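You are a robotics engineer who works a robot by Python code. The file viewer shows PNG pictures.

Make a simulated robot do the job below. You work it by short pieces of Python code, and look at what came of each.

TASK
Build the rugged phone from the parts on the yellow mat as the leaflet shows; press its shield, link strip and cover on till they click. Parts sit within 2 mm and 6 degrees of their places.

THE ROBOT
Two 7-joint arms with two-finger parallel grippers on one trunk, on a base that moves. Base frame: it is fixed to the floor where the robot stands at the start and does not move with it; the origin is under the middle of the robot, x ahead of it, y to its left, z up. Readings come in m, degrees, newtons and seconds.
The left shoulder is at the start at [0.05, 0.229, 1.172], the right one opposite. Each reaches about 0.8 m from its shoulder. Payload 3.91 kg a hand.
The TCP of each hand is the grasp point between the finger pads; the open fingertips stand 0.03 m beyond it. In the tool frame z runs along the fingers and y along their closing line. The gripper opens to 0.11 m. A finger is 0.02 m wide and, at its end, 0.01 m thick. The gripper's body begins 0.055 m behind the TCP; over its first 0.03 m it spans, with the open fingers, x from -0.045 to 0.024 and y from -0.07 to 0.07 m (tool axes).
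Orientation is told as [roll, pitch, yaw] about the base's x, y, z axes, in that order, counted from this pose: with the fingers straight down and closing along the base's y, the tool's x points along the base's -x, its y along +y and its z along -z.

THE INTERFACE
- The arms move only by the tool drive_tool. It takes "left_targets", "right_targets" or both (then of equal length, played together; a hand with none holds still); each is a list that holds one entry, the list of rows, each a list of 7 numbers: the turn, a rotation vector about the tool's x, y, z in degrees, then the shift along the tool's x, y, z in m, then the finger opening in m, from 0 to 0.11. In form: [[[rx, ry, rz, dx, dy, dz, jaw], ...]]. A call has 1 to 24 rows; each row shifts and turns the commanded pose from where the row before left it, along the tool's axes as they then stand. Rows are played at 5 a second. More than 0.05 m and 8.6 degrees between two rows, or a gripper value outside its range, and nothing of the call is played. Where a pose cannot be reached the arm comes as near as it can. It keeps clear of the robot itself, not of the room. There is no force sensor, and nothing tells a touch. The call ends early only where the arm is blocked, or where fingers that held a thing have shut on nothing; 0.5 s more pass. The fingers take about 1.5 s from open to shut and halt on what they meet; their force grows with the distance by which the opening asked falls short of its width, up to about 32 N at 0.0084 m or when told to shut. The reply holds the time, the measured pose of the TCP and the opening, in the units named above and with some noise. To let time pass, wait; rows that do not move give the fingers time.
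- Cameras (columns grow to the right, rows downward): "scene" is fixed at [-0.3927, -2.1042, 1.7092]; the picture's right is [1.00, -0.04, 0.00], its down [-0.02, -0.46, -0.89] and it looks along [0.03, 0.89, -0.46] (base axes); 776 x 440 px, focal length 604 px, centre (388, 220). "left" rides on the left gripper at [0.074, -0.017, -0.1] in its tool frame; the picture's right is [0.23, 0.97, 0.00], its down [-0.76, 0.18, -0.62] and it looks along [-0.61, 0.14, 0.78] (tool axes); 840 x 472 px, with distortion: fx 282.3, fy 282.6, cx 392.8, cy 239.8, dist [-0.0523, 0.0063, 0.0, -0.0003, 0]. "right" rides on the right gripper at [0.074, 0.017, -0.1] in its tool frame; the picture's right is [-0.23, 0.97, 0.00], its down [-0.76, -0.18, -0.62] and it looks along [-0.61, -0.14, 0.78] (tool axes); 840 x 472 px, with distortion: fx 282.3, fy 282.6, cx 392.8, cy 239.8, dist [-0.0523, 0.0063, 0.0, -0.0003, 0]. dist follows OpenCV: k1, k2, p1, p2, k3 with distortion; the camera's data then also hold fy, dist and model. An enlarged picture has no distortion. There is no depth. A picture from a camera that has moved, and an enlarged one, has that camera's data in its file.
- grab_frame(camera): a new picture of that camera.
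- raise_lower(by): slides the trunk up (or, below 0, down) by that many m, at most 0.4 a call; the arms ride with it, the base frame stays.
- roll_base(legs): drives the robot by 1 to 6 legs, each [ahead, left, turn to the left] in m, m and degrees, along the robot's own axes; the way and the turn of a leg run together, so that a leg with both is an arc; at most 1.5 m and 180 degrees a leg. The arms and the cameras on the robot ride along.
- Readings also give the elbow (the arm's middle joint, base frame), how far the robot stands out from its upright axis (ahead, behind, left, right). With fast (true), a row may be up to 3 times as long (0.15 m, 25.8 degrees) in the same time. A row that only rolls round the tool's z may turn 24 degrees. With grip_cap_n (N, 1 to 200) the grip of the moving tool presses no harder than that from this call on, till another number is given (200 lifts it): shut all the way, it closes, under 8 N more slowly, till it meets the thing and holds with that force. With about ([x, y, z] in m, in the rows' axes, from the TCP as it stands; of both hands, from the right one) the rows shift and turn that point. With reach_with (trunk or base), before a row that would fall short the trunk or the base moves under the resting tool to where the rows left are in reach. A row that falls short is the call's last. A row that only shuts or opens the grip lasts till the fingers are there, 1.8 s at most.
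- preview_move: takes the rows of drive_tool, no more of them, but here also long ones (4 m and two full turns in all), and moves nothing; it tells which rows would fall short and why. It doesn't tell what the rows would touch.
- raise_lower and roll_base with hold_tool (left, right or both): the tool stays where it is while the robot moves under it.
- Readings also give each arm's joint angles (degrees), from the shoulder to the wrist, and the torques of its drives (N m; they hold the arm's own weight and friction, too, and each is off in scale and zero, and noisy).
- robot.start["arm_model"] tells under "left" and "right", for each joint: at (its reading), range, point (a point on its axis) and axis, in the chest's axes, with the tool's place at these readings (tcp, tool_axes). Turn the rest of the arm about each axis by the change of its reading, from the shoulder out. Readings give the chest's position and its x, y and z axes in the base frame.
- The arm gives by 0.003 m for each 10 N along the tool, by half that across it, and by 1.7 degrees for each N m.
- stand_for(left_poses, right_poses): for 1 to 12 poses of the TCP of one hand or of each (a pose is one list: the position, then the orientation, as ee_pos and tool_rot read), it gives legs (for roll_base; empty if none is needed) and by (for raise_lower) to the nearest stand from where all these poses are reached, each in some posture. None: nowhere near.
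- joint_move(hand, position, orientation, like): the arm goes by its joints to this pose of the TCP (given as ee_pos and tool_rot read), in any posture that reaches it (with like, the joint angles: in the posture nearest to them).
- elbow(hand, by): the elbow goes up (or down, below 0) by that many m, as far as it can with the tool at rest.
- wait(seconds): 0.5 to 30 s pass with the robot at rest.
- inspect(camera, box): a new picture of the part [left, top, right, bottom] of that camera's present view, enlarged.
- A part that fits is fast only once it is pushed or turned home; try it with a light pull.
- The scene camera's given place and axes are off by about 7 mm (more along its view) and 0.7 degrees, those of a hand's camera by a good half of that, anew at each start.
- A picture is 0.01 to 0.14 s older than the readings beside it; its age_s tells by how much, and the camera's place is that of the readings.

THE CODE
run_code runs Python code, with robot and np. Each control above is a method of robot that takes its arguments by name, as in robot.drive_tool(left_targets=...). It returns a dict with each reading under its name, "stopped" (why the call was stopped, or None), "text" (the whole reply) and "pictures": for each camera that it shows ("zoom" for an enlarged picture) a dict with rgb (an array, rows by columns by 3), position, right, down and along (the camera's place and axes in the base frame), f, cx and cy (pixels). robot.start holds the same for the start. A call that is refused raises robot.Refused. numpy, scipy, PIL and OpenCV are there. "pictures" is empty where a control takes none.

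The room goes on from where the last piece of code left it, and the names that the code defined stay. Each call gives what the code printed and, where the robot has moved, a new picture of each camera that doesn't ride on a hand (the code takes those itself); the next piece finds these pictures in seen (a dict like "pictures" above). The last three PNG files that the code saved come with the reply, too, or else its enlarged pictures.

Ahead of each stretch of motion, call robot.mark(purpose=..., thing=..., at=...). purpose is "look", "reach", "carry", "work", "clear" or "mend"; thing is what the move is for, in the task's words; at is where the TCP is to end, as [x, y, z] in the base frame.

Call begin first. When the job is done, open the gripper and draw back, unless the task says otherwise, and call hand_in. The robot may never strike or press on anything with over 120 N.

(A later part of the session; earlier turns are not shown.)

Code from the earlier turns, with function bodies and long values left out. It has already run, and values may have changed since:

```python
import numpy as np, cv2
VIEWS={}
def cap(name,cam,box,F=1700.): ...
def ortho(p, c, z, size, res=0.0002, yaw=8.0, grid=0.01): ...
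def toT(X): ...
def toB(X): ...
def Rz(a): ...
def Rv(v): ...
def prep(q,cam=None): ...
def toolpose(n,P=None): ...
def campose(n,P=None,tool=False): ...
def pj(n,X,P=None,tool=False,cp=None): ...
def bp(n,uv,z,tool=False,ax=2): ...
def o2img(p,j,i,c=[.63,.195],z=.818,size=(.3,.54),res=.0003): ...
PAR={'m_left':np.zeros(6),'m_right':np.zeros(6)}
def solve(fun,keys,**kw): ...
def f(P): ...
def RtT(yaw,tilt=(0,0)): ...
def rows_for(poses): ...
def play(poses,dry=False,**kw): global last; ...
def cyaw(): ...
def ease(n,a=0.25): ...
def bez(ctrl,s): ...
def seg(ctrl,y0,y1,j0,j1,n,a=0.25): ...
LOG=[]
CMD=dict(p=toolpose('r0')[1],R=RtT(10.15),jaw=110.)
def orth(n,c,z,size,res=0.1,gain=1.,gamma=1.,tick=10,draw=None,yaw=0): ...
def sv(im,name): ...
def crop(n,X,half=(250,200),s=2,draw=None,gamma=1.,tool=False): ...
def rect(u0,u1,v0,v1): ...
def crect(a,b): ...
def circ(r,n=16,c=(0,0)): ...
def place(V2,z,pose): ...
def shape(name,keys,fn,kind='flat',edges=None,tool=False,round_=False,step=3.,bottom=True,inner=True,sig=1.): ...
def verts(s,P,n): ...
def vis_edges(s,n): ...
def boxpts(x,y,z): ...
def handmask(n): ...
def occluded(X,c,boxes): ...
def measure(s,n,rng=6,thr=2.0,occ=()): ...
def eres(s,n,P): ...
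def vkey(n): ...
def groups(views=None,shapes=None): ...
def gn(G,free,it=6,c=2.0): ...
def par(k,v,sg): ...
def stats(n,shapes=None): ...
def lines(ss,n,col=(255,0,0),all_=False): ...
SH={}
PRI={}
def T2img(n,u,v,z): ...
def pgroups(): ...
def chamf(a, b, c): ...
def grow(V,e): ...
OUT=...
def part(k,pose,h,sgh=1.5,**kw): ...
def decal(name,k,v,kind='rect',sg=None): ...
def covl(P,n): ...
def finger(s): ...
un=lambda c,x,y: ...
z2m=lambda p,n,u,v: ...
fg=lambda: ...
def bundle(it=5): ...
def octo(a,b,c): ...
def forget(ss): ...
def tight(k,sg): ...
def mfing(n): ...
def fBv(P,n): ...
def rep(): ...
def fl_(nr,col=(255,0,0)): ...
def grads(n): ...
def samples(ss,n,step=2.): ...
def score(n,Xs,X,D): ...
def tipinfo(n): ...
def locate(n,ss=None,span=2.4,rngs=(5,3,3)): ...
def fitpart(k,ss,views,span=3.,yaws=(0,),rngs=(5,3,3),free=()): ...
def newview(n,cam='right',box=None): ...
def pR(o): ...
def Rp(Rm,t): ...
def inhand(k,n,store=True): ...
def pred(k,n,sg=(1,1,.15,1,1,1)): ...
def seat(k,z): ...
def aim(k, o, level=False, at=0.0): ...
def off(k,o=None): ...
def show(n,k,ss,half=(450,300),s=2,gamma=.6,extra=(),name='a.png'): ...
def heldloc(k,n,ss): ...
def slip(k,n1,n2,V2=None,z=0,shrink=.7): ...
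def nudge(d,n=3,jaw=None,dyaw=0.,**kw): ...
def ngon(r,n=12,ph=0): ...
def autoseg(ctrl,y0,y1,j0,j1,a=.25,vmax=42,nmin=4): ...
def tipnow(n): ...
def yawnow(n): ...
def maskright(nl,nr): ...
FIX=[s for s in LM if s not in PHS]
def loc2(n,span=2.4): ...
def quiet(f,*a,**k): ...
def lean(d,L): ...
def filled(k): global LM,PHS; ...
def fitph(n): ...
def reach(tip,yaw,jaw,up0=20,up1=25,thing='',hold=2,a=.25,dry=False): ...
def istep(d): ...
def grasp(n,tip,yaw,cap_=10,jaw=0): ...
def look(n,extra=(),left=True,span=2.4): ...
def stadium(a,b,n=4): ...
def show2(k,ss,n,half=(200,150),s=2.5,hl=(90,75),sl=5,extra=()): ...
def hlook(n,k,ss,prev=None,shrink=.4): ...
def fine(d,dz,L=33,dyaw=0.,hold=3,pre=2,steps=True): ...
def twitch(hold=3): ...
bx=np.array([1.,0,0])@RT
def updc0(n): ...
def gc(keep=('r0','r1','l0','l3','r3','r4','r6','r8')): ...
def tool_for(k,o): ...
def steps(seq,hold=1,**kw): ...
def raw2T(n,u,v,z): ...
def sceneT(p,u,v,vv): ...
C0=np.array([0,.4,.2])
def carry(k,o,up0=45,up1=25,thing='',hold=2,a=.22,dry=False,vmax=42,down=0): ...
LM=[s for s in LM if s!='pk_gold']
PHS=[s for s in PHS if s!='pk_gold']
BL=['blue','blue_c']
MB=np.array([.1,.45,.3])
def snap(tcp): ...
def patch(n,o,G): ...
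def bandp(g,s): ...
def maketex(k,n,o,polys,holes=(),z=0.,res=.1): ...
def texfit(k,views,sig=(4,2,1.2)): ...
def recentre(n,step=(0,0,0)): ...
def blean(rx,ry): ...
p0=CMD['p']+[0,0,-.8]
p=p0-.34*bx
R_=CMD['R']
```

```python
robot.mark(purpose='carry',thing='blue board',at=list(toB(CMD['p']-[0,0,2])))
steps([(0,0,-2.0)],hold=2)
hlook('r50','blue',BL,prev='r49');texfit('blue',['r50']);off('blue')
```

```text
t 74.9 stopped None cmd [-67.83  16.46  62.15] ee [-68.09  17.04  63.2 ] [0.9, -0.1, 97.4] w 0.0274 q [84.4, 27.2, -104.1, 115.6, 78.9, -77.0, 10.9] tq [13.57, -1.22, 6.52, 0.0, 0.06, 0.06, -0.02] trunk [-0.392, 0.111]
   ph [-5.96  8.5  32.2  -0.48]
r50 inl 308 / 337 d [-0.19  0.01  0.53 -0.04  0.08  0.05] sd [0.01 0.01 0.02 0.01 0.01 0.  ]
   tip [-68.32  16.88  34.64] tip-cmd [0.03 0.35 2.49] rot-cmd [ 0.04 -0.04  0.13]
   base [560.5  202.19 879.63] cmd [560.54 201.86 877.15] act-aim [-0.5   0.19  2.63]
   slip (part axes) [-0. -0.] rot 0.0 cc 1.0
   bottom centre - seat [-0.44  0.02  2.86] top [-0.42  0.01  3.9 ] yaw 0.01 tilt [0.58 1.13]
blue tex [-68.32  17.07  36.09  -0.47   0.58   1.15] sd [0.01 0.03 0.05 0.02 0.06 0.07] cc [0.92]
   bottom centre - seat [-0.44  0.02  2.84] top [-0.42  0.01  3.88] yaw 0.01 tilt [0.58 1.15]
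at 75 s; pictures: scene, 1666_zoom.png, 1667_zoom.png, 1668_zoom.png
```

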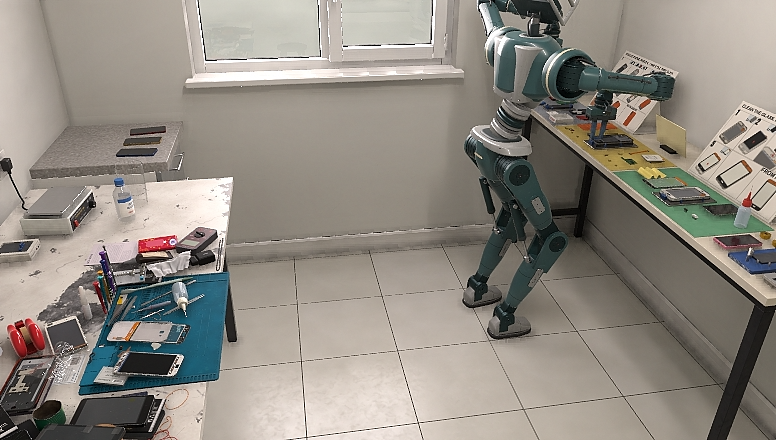

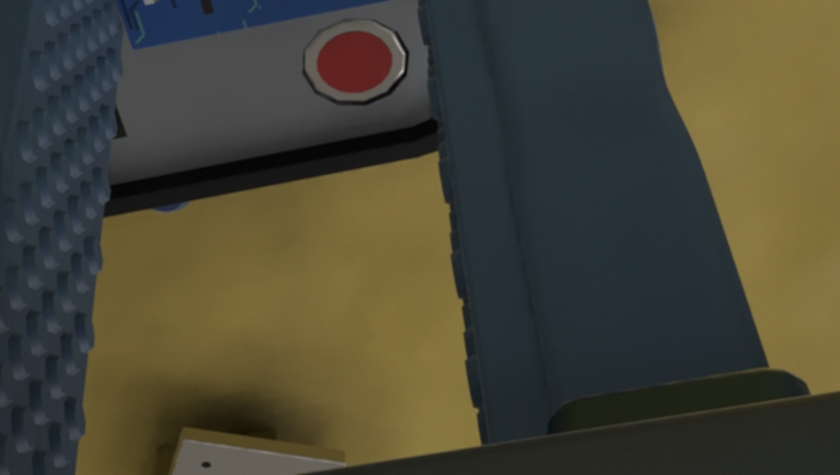

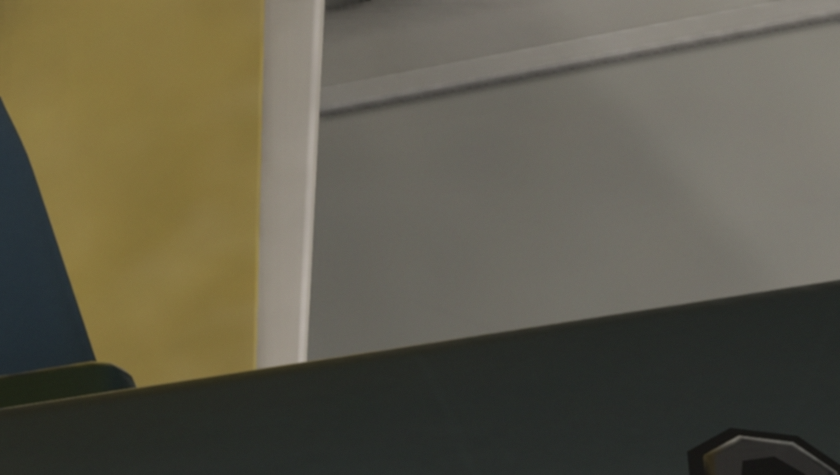

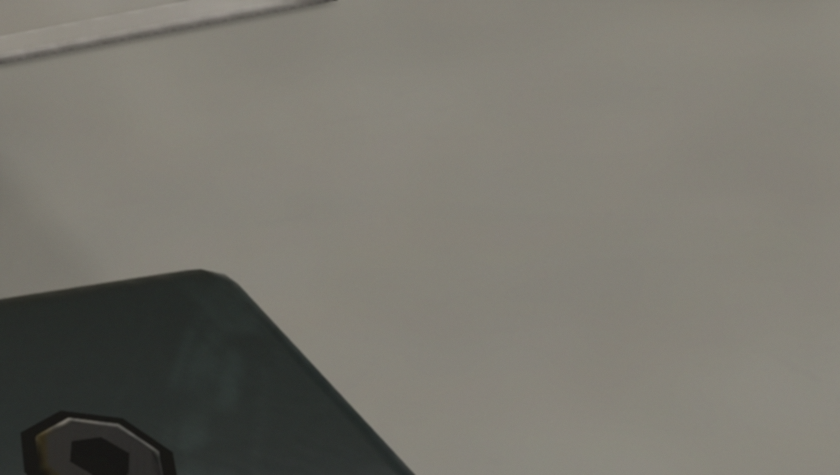

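```python
robot.mark(purpose='clear',thing='blue board',at=list(toB(CMD['p'])))
play([(CMD['p'],CMD['R'],32)])
newview('r51');quiet(locate,'r51',LM);fitph('r51');locate('r51',LM,span=0,rngs=(3,))
par('o_blue',seat('blue',-.8),(1,1,1,2,3,3));texfit('blue',['r51'],sig=(8,4,2,1.2));off('blue')
sv([crop('r51',PAR['o_blue'][:3],(300,220),2.5,gamma=.6)],'a.png')
```

```text
t 75.5 stopped None cmd [-67.83  16.46  62.15] ee [-67.58  17.07  63.2 ] [0.9, -0.1, 97.4] w 0.0323 q [84.4, 27.2, -104.1, 115.5, 78.9, -77.0, 10.8] tq [13.12, -1.09, 6.34, 0.35, 0.15, 0.1, 0.02] trunk [-0.392, 0.111]
   ph [-6.18  8.59 32.2  -0.45]
r51 inl 328 / 363 d [-0.26  0.06  0.5  -0.04  0.07  0.06] sd [0.01 0.01 0.01 0.01 0.01 0.  ]
   tip [-67.87  16.95  34.61] tip-cmd [0.48 0.41 2.46] rot-cmd [ 0.03 -0.04  0.14]
blue tex [-68.27  17.11  31.3   -0.43   0.08  -0.06] sd [0.   0.02 0.03 0.01 0.04 0.04] cc [0.98]
   bottom centre - seat [-0.14  0.   -1.94] top [-0.14  0.   -0.9 ] yaw 0.01 tilt [ 0.08 -0.06]
at 76 s; pictures: scene, a.png
```

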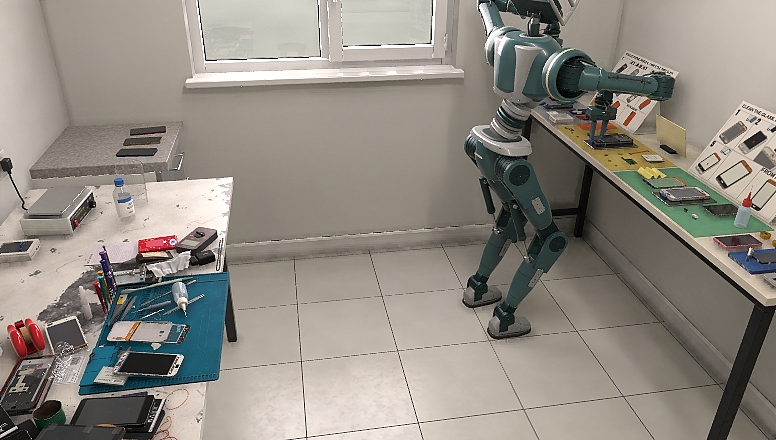

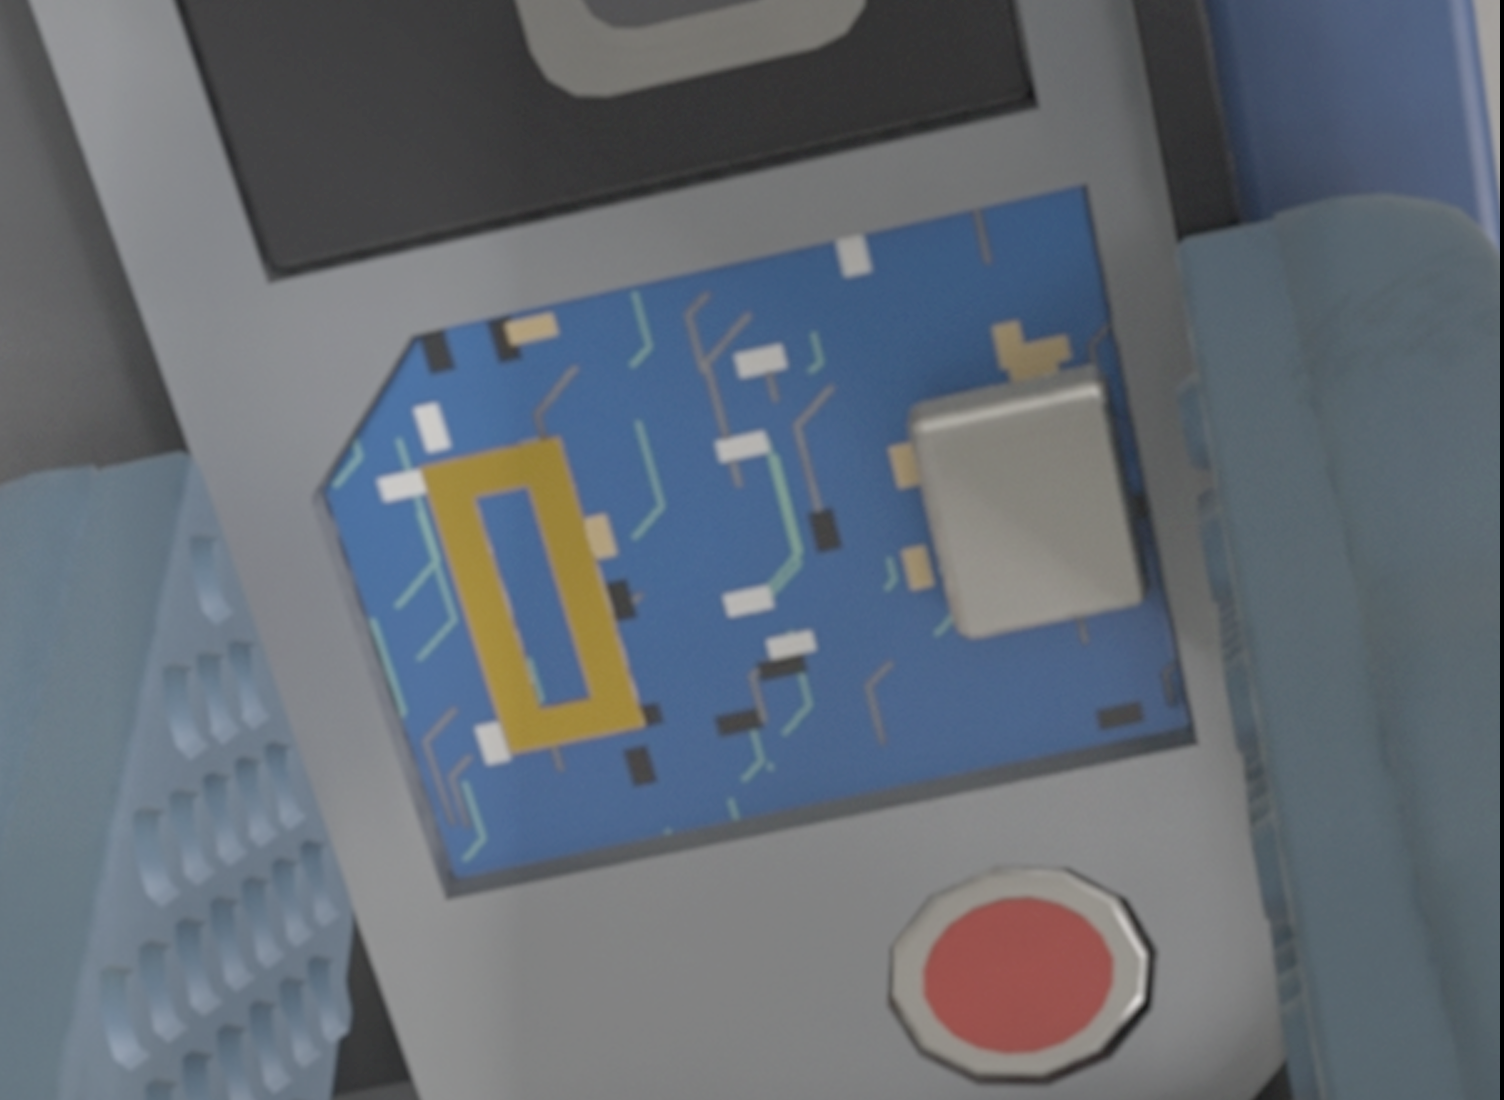

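```python
filled('blue')
print([n for n in VIEWS if 'rgb' in VIEWS[n]]);print(OUT['green'],PAR['pk_green'],PAR['clr'])
ims=[orth(n,(-25,-190),15.3,(90,80),res=.125,gamma=.6) for n in ['r0','r8','r44'] if 'rgb' in VIEWS[n]]
sv(ims,'a.png')
sv([orth('r51',(45,8),32.2,(90,90),res=.1,gamma=.6),orth('r43',(45,8),32.2,(90,90),res=.1,gamma=.6)] if 'rgb' in VIEWS['r43'] else [orth('r51',(45,8),32.2,(90,90),res=.1,gamma=.6)],'b.png')
```

```text
['r0', 'l0', 'rs', 'r1', 'r3', 'l3', 'r4', 'r6', 'r8', 'l38', 'r39', 'r40', 'l40', 'r41', 'r42', 'r43', 'l43', 'r44', 'r45', 'r46', 'r47', 'r48', 'r49', 'r50', 'r51']
[[-17.5 -24. ]
 [ 17.5 -24. ]
 [ 17.5  24. ]
 [ -9.5  24. ]
 [ -9.5  43. ]
 [-17.5  43. ]] [49.5  -9.96  1.98] [0.25]
at 76 s; pictures: a.png, b.png
```

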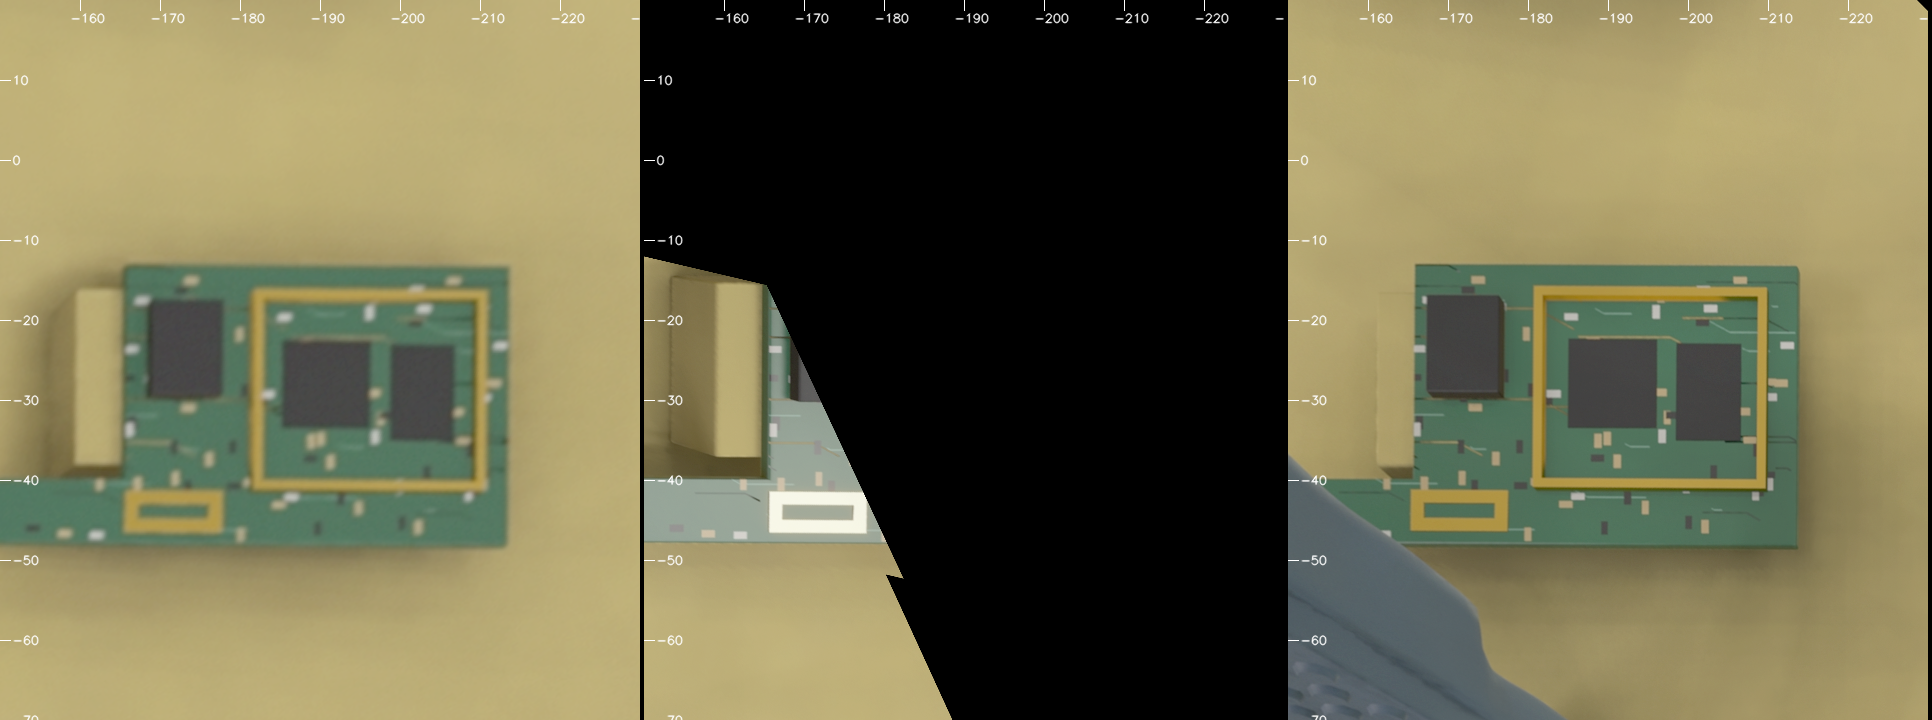

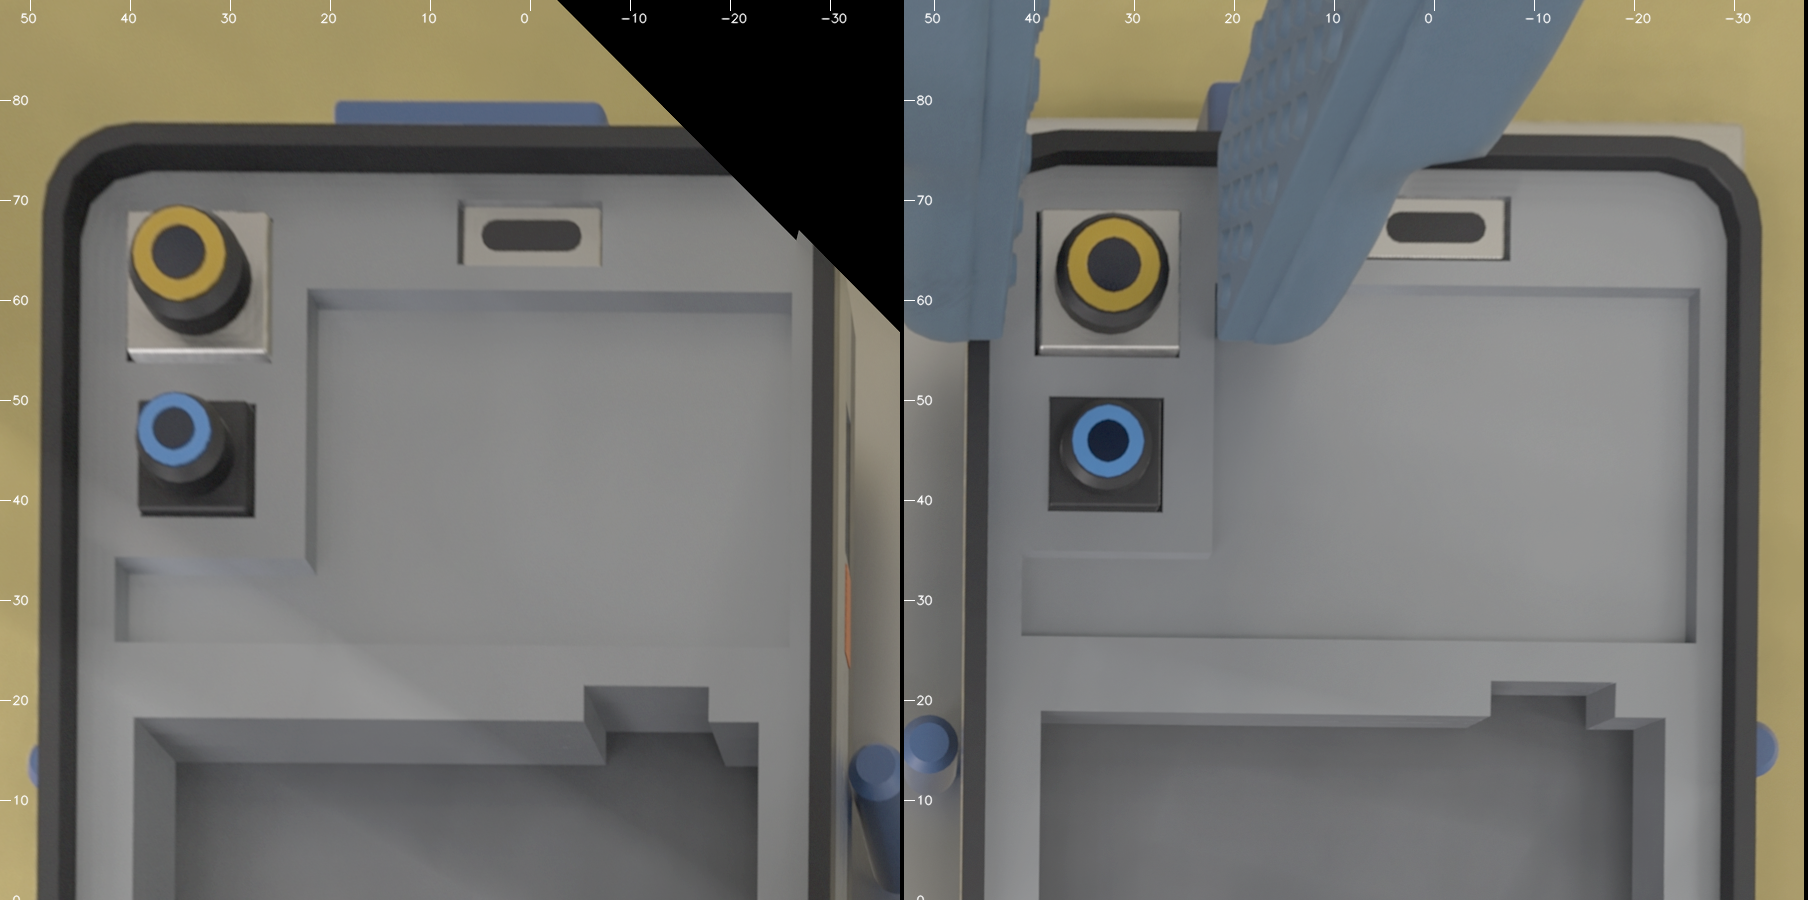

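```python
print(PAR['blue_c'])
part('green',(-30.7,-189.6,15.3,-.4),1.05,.05)
decal('green_c','green',[-13,18,0.05,5,12],sg=[1,1,.05,.3,.3])
decal('green_k1','green',[3,-1,0.1,11,11],sg=[1,1,.5,.5,.5])
decal('green_k2','green',[2,-13,0.1,12,8],sg=[1,1,.5,.5,.5])
par('fence',[2,-6,1.6,25,29,1.2],[1,1,1,.5,.5,.3])
shape('fenO',['fence','o_green'],lambda P,n:tuple(place(crect(*P['fence'][3:5])+P['fence'][:2],z,P['o_green']) for z in (P['fence'][2],0)),'solid')
shape('fenI',['fence','o_green'],lambda P,n:tuple(place(crect(*(P['fence'][3:5]-2*P['fence'][5]))+P['fence'][:2],z,P['o_green']) for z in (P['fence'][2],0)),'pocket')
par('gchip',[7,16.5,2.8,12,9],[1,1,1,.5,.5])
shape('gchip',['gchip','o_green'],lambda P,n:tuple(place(crect(*P['gchip'][3:5])+P['gchip'][:2],z,P['o_green']) for z in (P['gchip'][2],0)),'solid')
GR=['green','green_c','green_k1','green_k2','fenO','fenI','gchip']
GF=['h_green','green_c','green_k1','green_k2','fence','gchip']
fitpart('green',GR,['r44','r45','r0','r8'],span=1.5,rngs=(8,5,3,3),free=GF)
sv([crop('r44',PAR['o_green'][:3],(330,330),2.5,gamma=.6,draw=lines(GR,'r44'))],'a.png')
```

```text
[ 7.98  0.03  0.23  5.18 12.18]
green [ -30.45 -189.6    15.34   -0.37    0.      0.  ] sd [0.01 0.01 0.01 0.01 0.   0.  ] [{'green': (41, 49), 'green_c': (6, 6), 'green_k1': (12, 12), 'green_k2': (9, 10), 'fenO': (16, 34), 'fenI': (29, 44), 'gchip': (13, 15)}, {'green': (47, 53), 'green_c': (8, 8), 'green_k1': (12, 12), 'green_k2': (9, 10), 'fenO': (17, 34), 'fenI': (30, 44), 'gchip': (13, 15)}, {'green': (31, 31), 'green_c': (8, 8), 'green_k1': (8, 12), 'green_k2': (9, 10), 'fenO': (7, 16), 'fenI': (0, 15), 'gchip': (3, 5)}, {'green': (26, 27), 'green_c': (6, 6), 'gchip': (1, 1)}] {'h_green': array([ 1.28, -0.17]), 'green_c': array([-13.58,  18.03,   0.18,   5.15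,  12.15]), 'green_k1': array([ 2.61, -0.99,  0.14, 11.55, 11.09]), 'green_k2': array([  1.4 , -12.99,   0.14,  12.16,   8.12]), 'fence': array([ 2.11, -6.17,  1.34, 25.12, 28.8 ,  1.11]), 'gchip': array([ 7.5 , 17.03,  1.33, 12.37,  8.84])}
at 76 s; pictures: a.png
```

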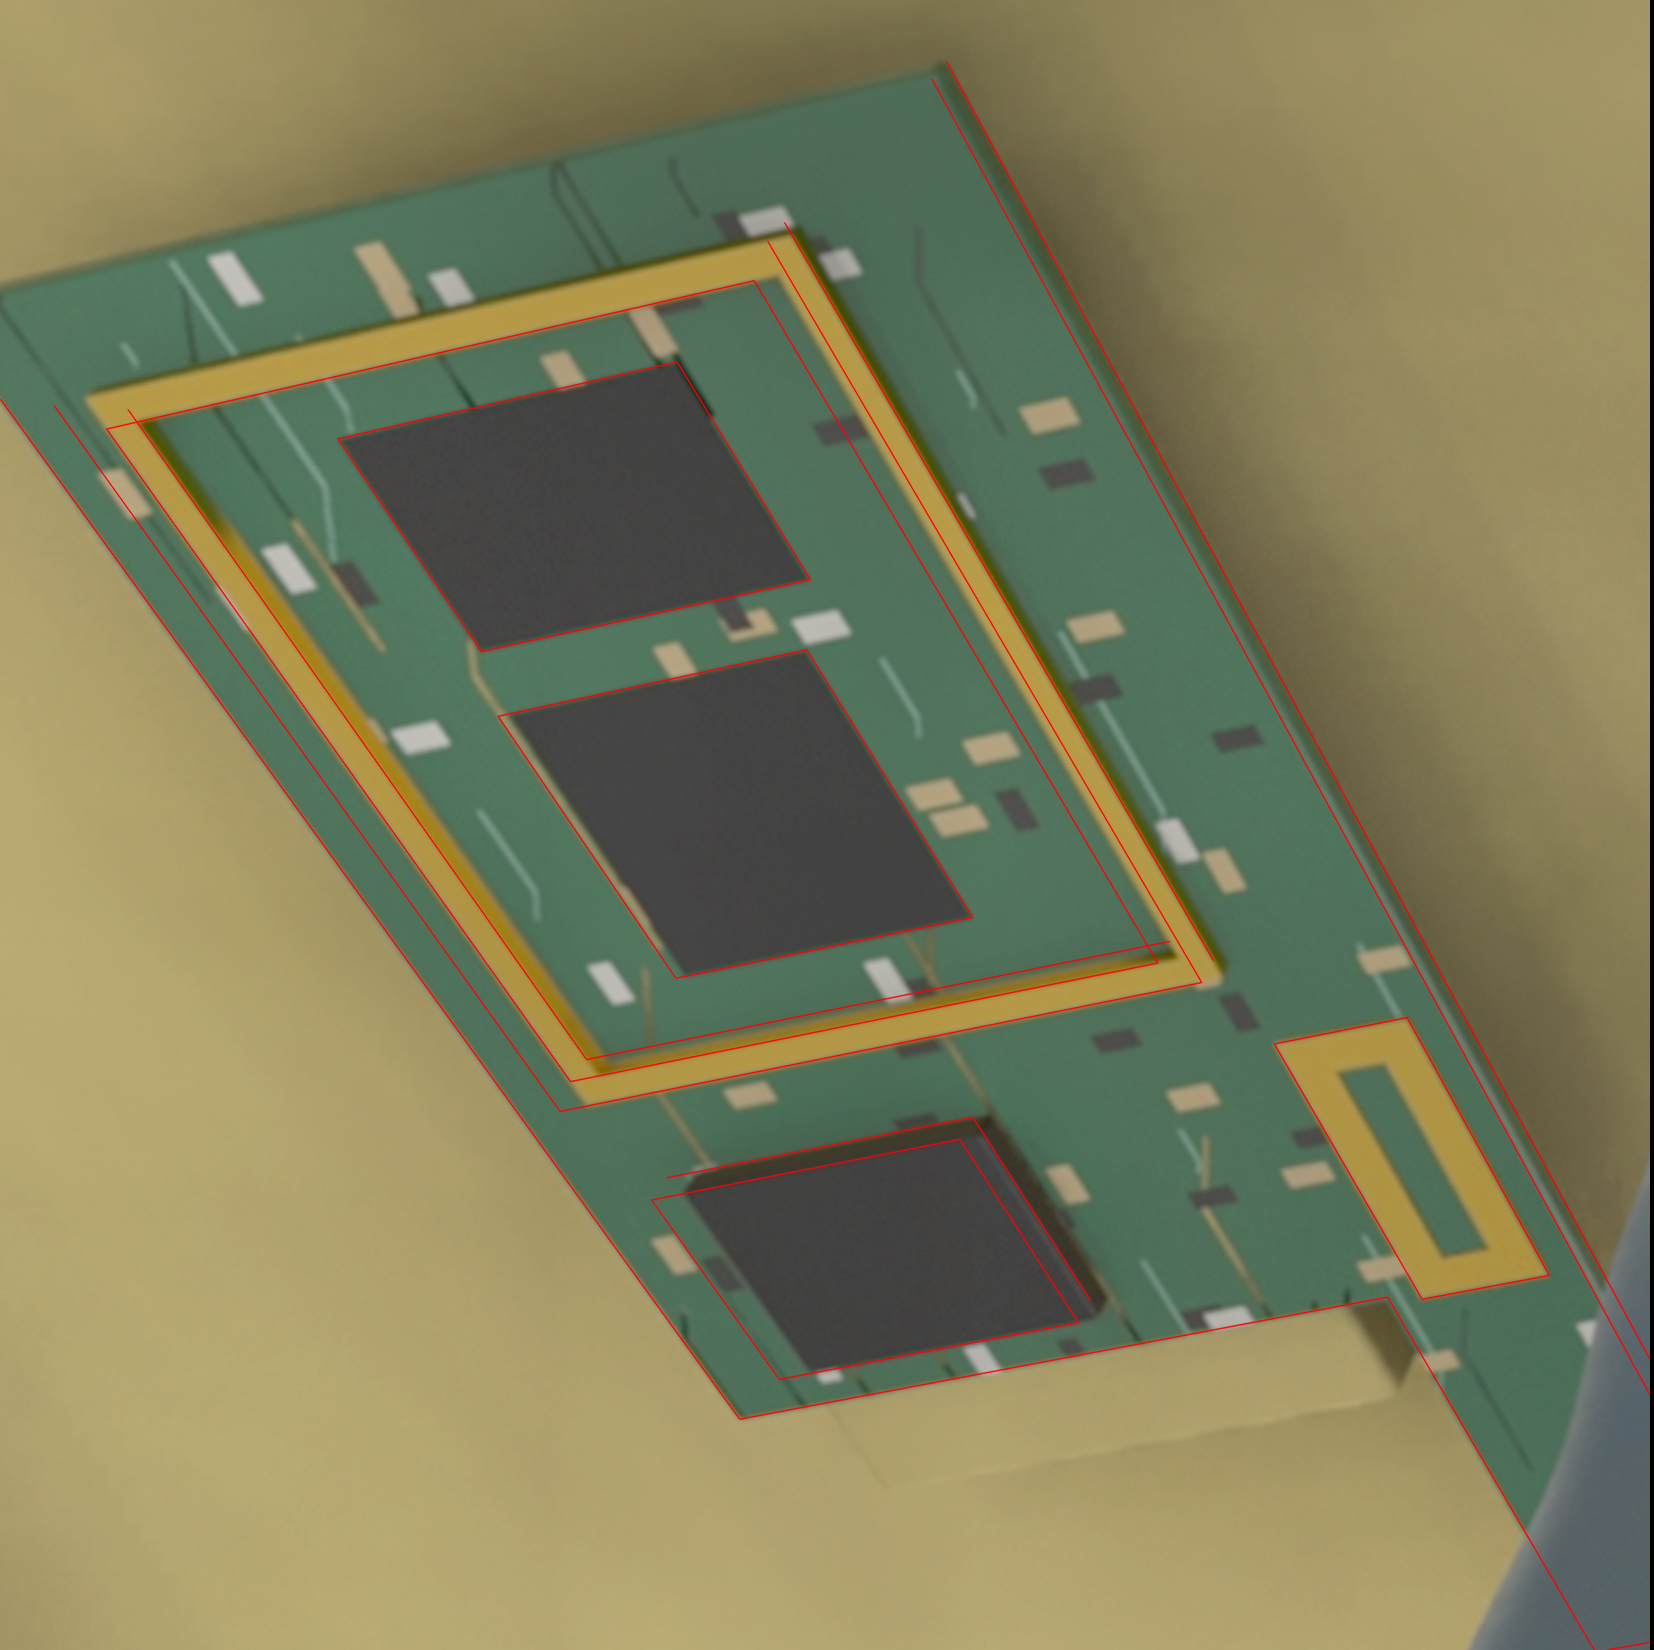

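```python
par('fence',[1.5,-6,.8,25,29,1.2],[1,1,1,.5,.5,.3]);par('gchip',[6.5,17,1.3,12,9],[1,1,1,.5,.5])
for s in('fenO','fenI'): SH[s]['dark']=True
fitpart('green',GR,['r44','r45','r0','r8'],span=0,rngs=(4,3,3),free=GF)
print({k:PAR[k] for k in PAR if k.startswith(('o_','pk_','tp_','h_'))})
s=seat('green',0);print(s,toB(s[:3])*1000)
o=PAR['o_green']
for X in(672,673):
  for Y in range(197,207):
    t=toT(np.array([X-.1,Y-.05,815])/1000);print(X,Y,((t-s[:3])@Rz(s[3]))[:2])
print('pick')
for X in(625,626,627):
  for Y in range(2,10):
    t=toT(np.array([X+.3,Y+.0,815])/1000);print(X,Y,((t-o[:3])@Rz(o[3]))[:2])
for n in [k for k in VIEWS if k[0]=='r' and k[1:].isdigit() and 'cmd' in VIEWS[k] and int(k[1:])<34]:
    c=VIEWS[n]['cmd'];a=toB(tipnow(n))*1000;b=toB(c['p']+30*c['R'][:,2])*1000
    print(n,'cmdtip',b,'act',a,'d',a-b,'yaw',round(yawnow(n),1),c['jaw'])
```

```text
green [ -30.45 -189.59   15.35   -0.38    0.      0.  ] sd [0.01 0.01 0.01 0.01 0.   0.  ] [{'green': (41, 49), 'green_c': (6, 6), 'green_k1': (12, 12), 'green_k2': (9, 10), 'fenO': (31, 32), 'fenI': (37, 38), 'gchip': (14, 15)}, {'green': (45, 53), 'green_c': (8, 8), 'green_k1': (12, 12), 'green_k2': (9, 10), 'fenO': (32, 32), 'fenI': (38, 38), 'gchip': (14, 15)}, {'green': (31, 31), 'green_c': (8, 8), 'green_k1': (8, 12), 'green_k2': (9, 10), 'fenO': (30, 32), 'fenI': (25, 30), 'gchip': (5, 5)}, {'green': (26, 27), 'green_c': (6, 6), 'gchip': (2, 2)}] {'h_green': array([ 1.29, -0.17]), 'green_c': array([-13.57,  18.02,   0.17,   5.15,  12.16]), 'green_k1': array([ 2.62, -0.99,  0.13, 11.55, 11.09]), 'green_k2': array([  1.41, -13.  ,   0.13,  12.16,   8.12]), 'fence': array([ 1.46, -5.98,  0.9 , 24.97, 28.94,  1.14]), 'gchip': array([ 6.32, 17.01,  1.34, 11.97,  8.84])}
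{'pk_gold': array([67.01, 25.02,  6.02]), 'pk_bcam': array([50.  , 25.02,  6.01]), 'pk_ear': array([73.02, -7.97,  6.  ]), 'pk_spk': array([-61.99, -19.99,   6.03]), 'pk_blue': array([-62.02,   8.03,   1.96]), 'pk_motor': array([-68.  ,  28.03,   3.62]), 'pk_green': array([49.5 , -9.96,  1.98]), 'pk_bat': array([-9.99,  0.03,  6.  ]), 'o_spk': array([-68.13, -11.05,  31.84,   0.06,  -0.3 ,   0.02]), 'h_spk': array([5.4 , 0.01]), 'o_cov': array([ 35.19, 204.13,  16.45,  -0.32,   0.  ,   0.  ]), 'o_motor': array([-73.73,  37.04,  31.89,  -0.34,   0.26,   0.92]), 'h_motor': array([ 3.3 , -0.05]), 'o_ear': array([67.48,  0.06, 31.72, -0.46,  0.17,  1.17]), 'h_ear': array([ 5.54, -0.09]), 'o_bcam': array([44.49, 33.26, 33.04,  1.72, -0.39, -0.32]), 'h_bcam': array([ 6.75, -0.12]), 'o_gold': array([61.82, 32.57, 32.85, -0.25,  0.26, -0.48]), 'h_gold': array([ 6.69, -0.04]), 'o_blue': array([-68.27,  17.11,  31.3 ,  -0.43,   0.08,  -0.06]), 'h_blue': array([ 1.04, -0.05]), 'o_green': array([ -30.45, -189.59,   15.35,   -0.38,    0.  ,    0.  ]), 'h_green': array([ 1.29, -0.17])}
[43.24 -1.76 32.2  -0.45  0.    0.  ] [673.06 199.28 847.2 ]
672 197 [-1.46 -2.16]
672 198 [-1.33 -1.16]
672 199 [-1.2  -0.17]
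672 200 [-1.07  0.82]
672 201 [-0.93  1.81]
672 202 [-0.8  2.8]
672 203 [-0.67  3.79]
672 204 [-0.54  4.78]
672 205 [-0.41  5.77]
672 206 [-0.28  6.77]
673 197 [-0.47 -2.29]
673 198 [-0.34 -1.3 ]
673 199 [-0.21 -0.3 ]
673 200 [-0.08  0.69]
673 201 [0.06 1.68]
673 202 [0.19 2.67]
673 203 [0.32 3.66]
673 204 [0.45 4.65]
673 205 [0.58 5.64]
673 206 [0.71 6.63]
pick
625 2 [-1.06 -0.88]
625 3 [-0.92  0.11]
625 4 [-0.79  1.1 ]
625 5 [-0.66  2.09]
625 6 [-0.53  3.08]
625 7 [-0.39  4.07]
625 8 [-0.26  5.06]
625 9 [-0.13  6.06]
626 2 [-0.07 -1.02]
626 3 [ 0.07 -0.02]
626 4 [0.2  0.97]
626 5 [0.33 1.96]
626 6 [0.47 2.95]
626 7 [0.6  3.94]
626 8 [0.73 4.93]
626 9 [0.86 5.92]
627 2 [ 0.93 -1.15]
627 3 [ 1.06 -0.16]
627 4 [1.19 0.83]
627 5 [1.32 1.83]
627 6 [1.46 2.82]
627 7 [1.59 3.81]
627 8 [1.72 4.8 ]
627 9 [1.85 5.79]
r1 cmdtip [630.08 230.36 935.  ] act [629.78 229.87 936.18] d [-0.3  -0.48  1.18] yaw 41.9 70
r2 cmdtip [689.4  301.34 840.23] act [688.04 301.92 839.73] d [-1.36  0.59 -0.5 ] yaw 89.5 38
r3 cmdtip [689.4  301.34 840.23] act [688.14 302.5  840.07] d [-1.27  1.16 -0.16] yaw 89.5 38
r4 cmdtip [618.41 289.8  826.05] act [617.92 290.49 826.97] d [-0.49  0.69  0.92] yaw 74.9 38
r5 cmdtip [618.24 289.57 824.95] act [617.83 290.43 825.94] d [-0.41  0.85  0.99] yaw 74.9 0
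r6 cmdtip [564.3  173.99 852.8 ] act [563.65 174.07 853.17] d [-0.65  0.09  0.37] yaw 179.9 0
r7 cmdtip [564.51 174.39 849.43] act [564.55 174.96 850.51] d [0.04 0.56 1.08] yaw 180.0 0
r8 cmdtip [563.7  173.85 849.43] act [563.83 174.74 849.86] d [0.13 0.9  0.43] yaw 179.9 0
r9 cmdtip [563.7  173.85 849.43] act [563.68 174.79 849.89] d [-0.02  0.94  0.46] yaw 179.9 32
r10 cmdtip [508.45 342.76 830.8 ] act [507.71 343.86 831.78] d [-0.74  1.1   0.98] yaw 160.0 20
r11 cmdtip [508.9  342.42 830.18] act [508.45 343.77 831.1 ] d [-0.45  1.34  0.92] yaw 164.5 0
r12 cmdtip [552.65 220.27 850.51] act [551.94 220.95 851.3 ] d [-0.71  0.68  0.79] yaw 164.5 0
r13 cmdtip [552.7  220.29 848.96] act [552.89 221.02 849.86] d [0.19 0.73 0.9 ] yaw 164.5 0
r14 cmdtip [552.17 220.47 848.76] act [552.89 221.02 849.87] d [0.72 0.55 1.11] yaw 164.5 0
r15 cmdtip [552.17 220.47 848.76] act [552.29 220.88 849.88] d [0.13 0.41 1.12] yaw 165.8 0
r16 cmdtip [552.17 220.47 849.46] act [552.15 220.91 849.91] d [-0.02  0.44  0.45] yaw 164.5 0
r17 cmdtip [552.35 220.76 849.76] act [552.27 221.66 850.96] d [-0.08  0.9   1.2 ] yaw 165.6 0
r18 cmdtip [552.39 220.46 849.11] act [552.09 220.73 849.96] d [-0.3   0.27  0.85] yaw 164.6 0
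r19 cmdtip [552.53 220.94 850.11] act [552.04 221.54 850.42] d [-0.49  0.6   0.31] yaw 164.6 0
r20 cmdtip [552.53 220.94 850.11] act [552.2  221.25 850.86] d [-0.33  0.31  0.75] yaw 164.6 0
r21 cmdtip [552.53 220.94 850.11] act [551.95 221.44 850.91] d [-0.58  0.5   0.8 ] yaw 164.6 15
r22 cmdtip [515.2 293.  832.1] act [514.93 292.9  832.43] d [-0.27 -0.1   0.33] yaw 89.7 16
r23 cmdtip [515.2 293.  832.1] act [514.95 292.87 832.46] d [-0.25 -0.13  0.36] yaw 89.7 0
r24 cmdtip [696.5 202.6 850.6] act [696.16 202.98 851.02] d [-0.34  0.38  0.42] yaw 89.8 0
r25 cmdtip [696.62 202.98 849.6 ] act [696.14 203.95 849.98] d [-0.48  0.97  0.37] yaw 89.8 0
r26 cmdtip [696.62 201.98 849.6 ] act [696.01 202.45 849.98] d [-0.61  0.47  0.37] yaw 89.8 0
r27 cmdtip [696.84 202.98 849.6 ] act [697.   203.41 849.97] d [0.15 0.43 0.37] yaw 89.8 0
r28 cmdtip [696.84 202.98 849.6 ] act [697.03 203.36 849.97] d [0.19 0.38 0.36] yaw 89.8 0
r29 cmdtip [696.84 202.98 849.6 ] act [697.06 203.37 849.98] d [0.22 0.39 0.38] yaw 89.5 0
r30 cmdtip [696.53 202.98 849.6 ] act [696.08 203.5  849.85] d [-0.45  0.52  0.25] yaw 89.5 0
r31 cmdtip [696.95 202.98 850.65] act [696.97 203.39 851.1 ] d [0.02 0.41 0.45] yaw 89.6 0
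r32 cmdtip [696.95 202.98 850.65] act [696.94 203.33 851.04] d [-0.01  0.35  0.39] yaw 89.6 13
r33 cmdtip [611.  323.1 826.1] act [611.41 324.   826.52] d [0.41 0.9  0.42] yaw 105.6 19
at 76 s; pictures: none, as the robot has not moved
```

```python
o=PAR['o_green'];tipG=o[:3]+Rz(o[3])@[0,1.5,0];tipG[2]=13.9
reach(tipG,90+o[3],43,up0=35,up1=40,thing='green board',dry=True)
```

```text
[[ -67.8   16.1   64.6   89.2   43. ]
 [ -66.7   10.4   71.    89.3   43. ]
 [ -62.9  -10.6   78.1   89.3   43. ]
 [ -56.3  -47.    82.    89.3   43. ]
 [ -49.   -87.2   81.6   89.4   43. ]
 [ -42.2 -124.5   78.1   89.4   43. ]
 [ -36.8 -154.4   72.4   89.5   43. ]
 [ -33.1 -174.6   65.1   89.5   43. ]
 [ -31.2 -185.2   56.8   89.6   43. ]
 [ -30.7 -188.2   49.5   89.6   43. ]
 [ -30.6 -188.5   45.1   89.6   43. ]
 [ -30.6 -188.5   43.6   89.6   43. ]
 [ -30.6 -188.5   43.6   89.6   43. ]
 [ -30.6 -188.5   43.6   89.6   43. ]]
every row is in reach
at 76 s; pictures: scene
```

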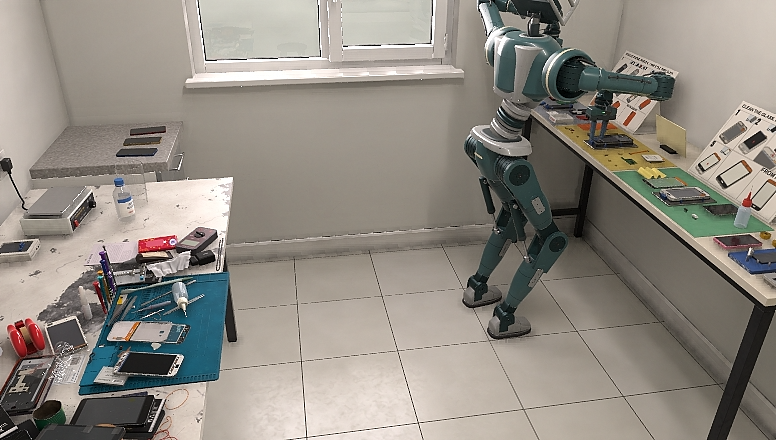

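```python
def seg(ctrl,y0,y1,j0,j1,n,a=0.25):
    out=[];nj=int(min(n-2,max(1,abs(j1-j0)//6)))
    for i,s in enumerate(ease(n,a)):
        out.append((bez(ctrl,s),RtT(y0+(y1-y0)*s),j0+(j1-j0)*min(1,max(0,i-1)/nj)))
    return out
reach(tipG,90+o[3],43,up0=35,up1=40,thing='green board')
newview('r52');PRI['o_green']=(PAR['o_green'].copy(),np.array([.1,.1,.05,.1,1e-4,1e-4]))
locate('r52',LM+GR);print(yawnow('r52'))
sv([crop('r52',PAR['o_green'][:3]+[0,8,0],(480,480),1.8,gamma=.6,draw=lines(GR,'r52'))],'a.png')
```

```text
t 78.4 stopped None cmd [ -30.6  -188.52   43.6 ] ee [ -29.54 -187.21   44.1 ] [-0.1, 0.1, 97.4] w 0.0436 q [84.6, 65.8, -109.5, 123.1, 74.1, -71.1, -18.9] tq [10.93, 0.06, 6.71, 0.64, 0.06, -0.04, 0.02] trunk [-0.392, 0.111]
r52 inl 185 / 205 d [-0.18 -0.04 -0.73  0.04  0.09  0.1 ] sd [0.01 0.01 0.02 0.02 0.01 0.01]
   tip [ -29.83 -187.9    13.88] tip-cmd [0.77 0.63 0.28] rot-cmd [-0.11  0.02 -0.18]
89.43927662255274
at 78 s; pictures: scene, a.png
```

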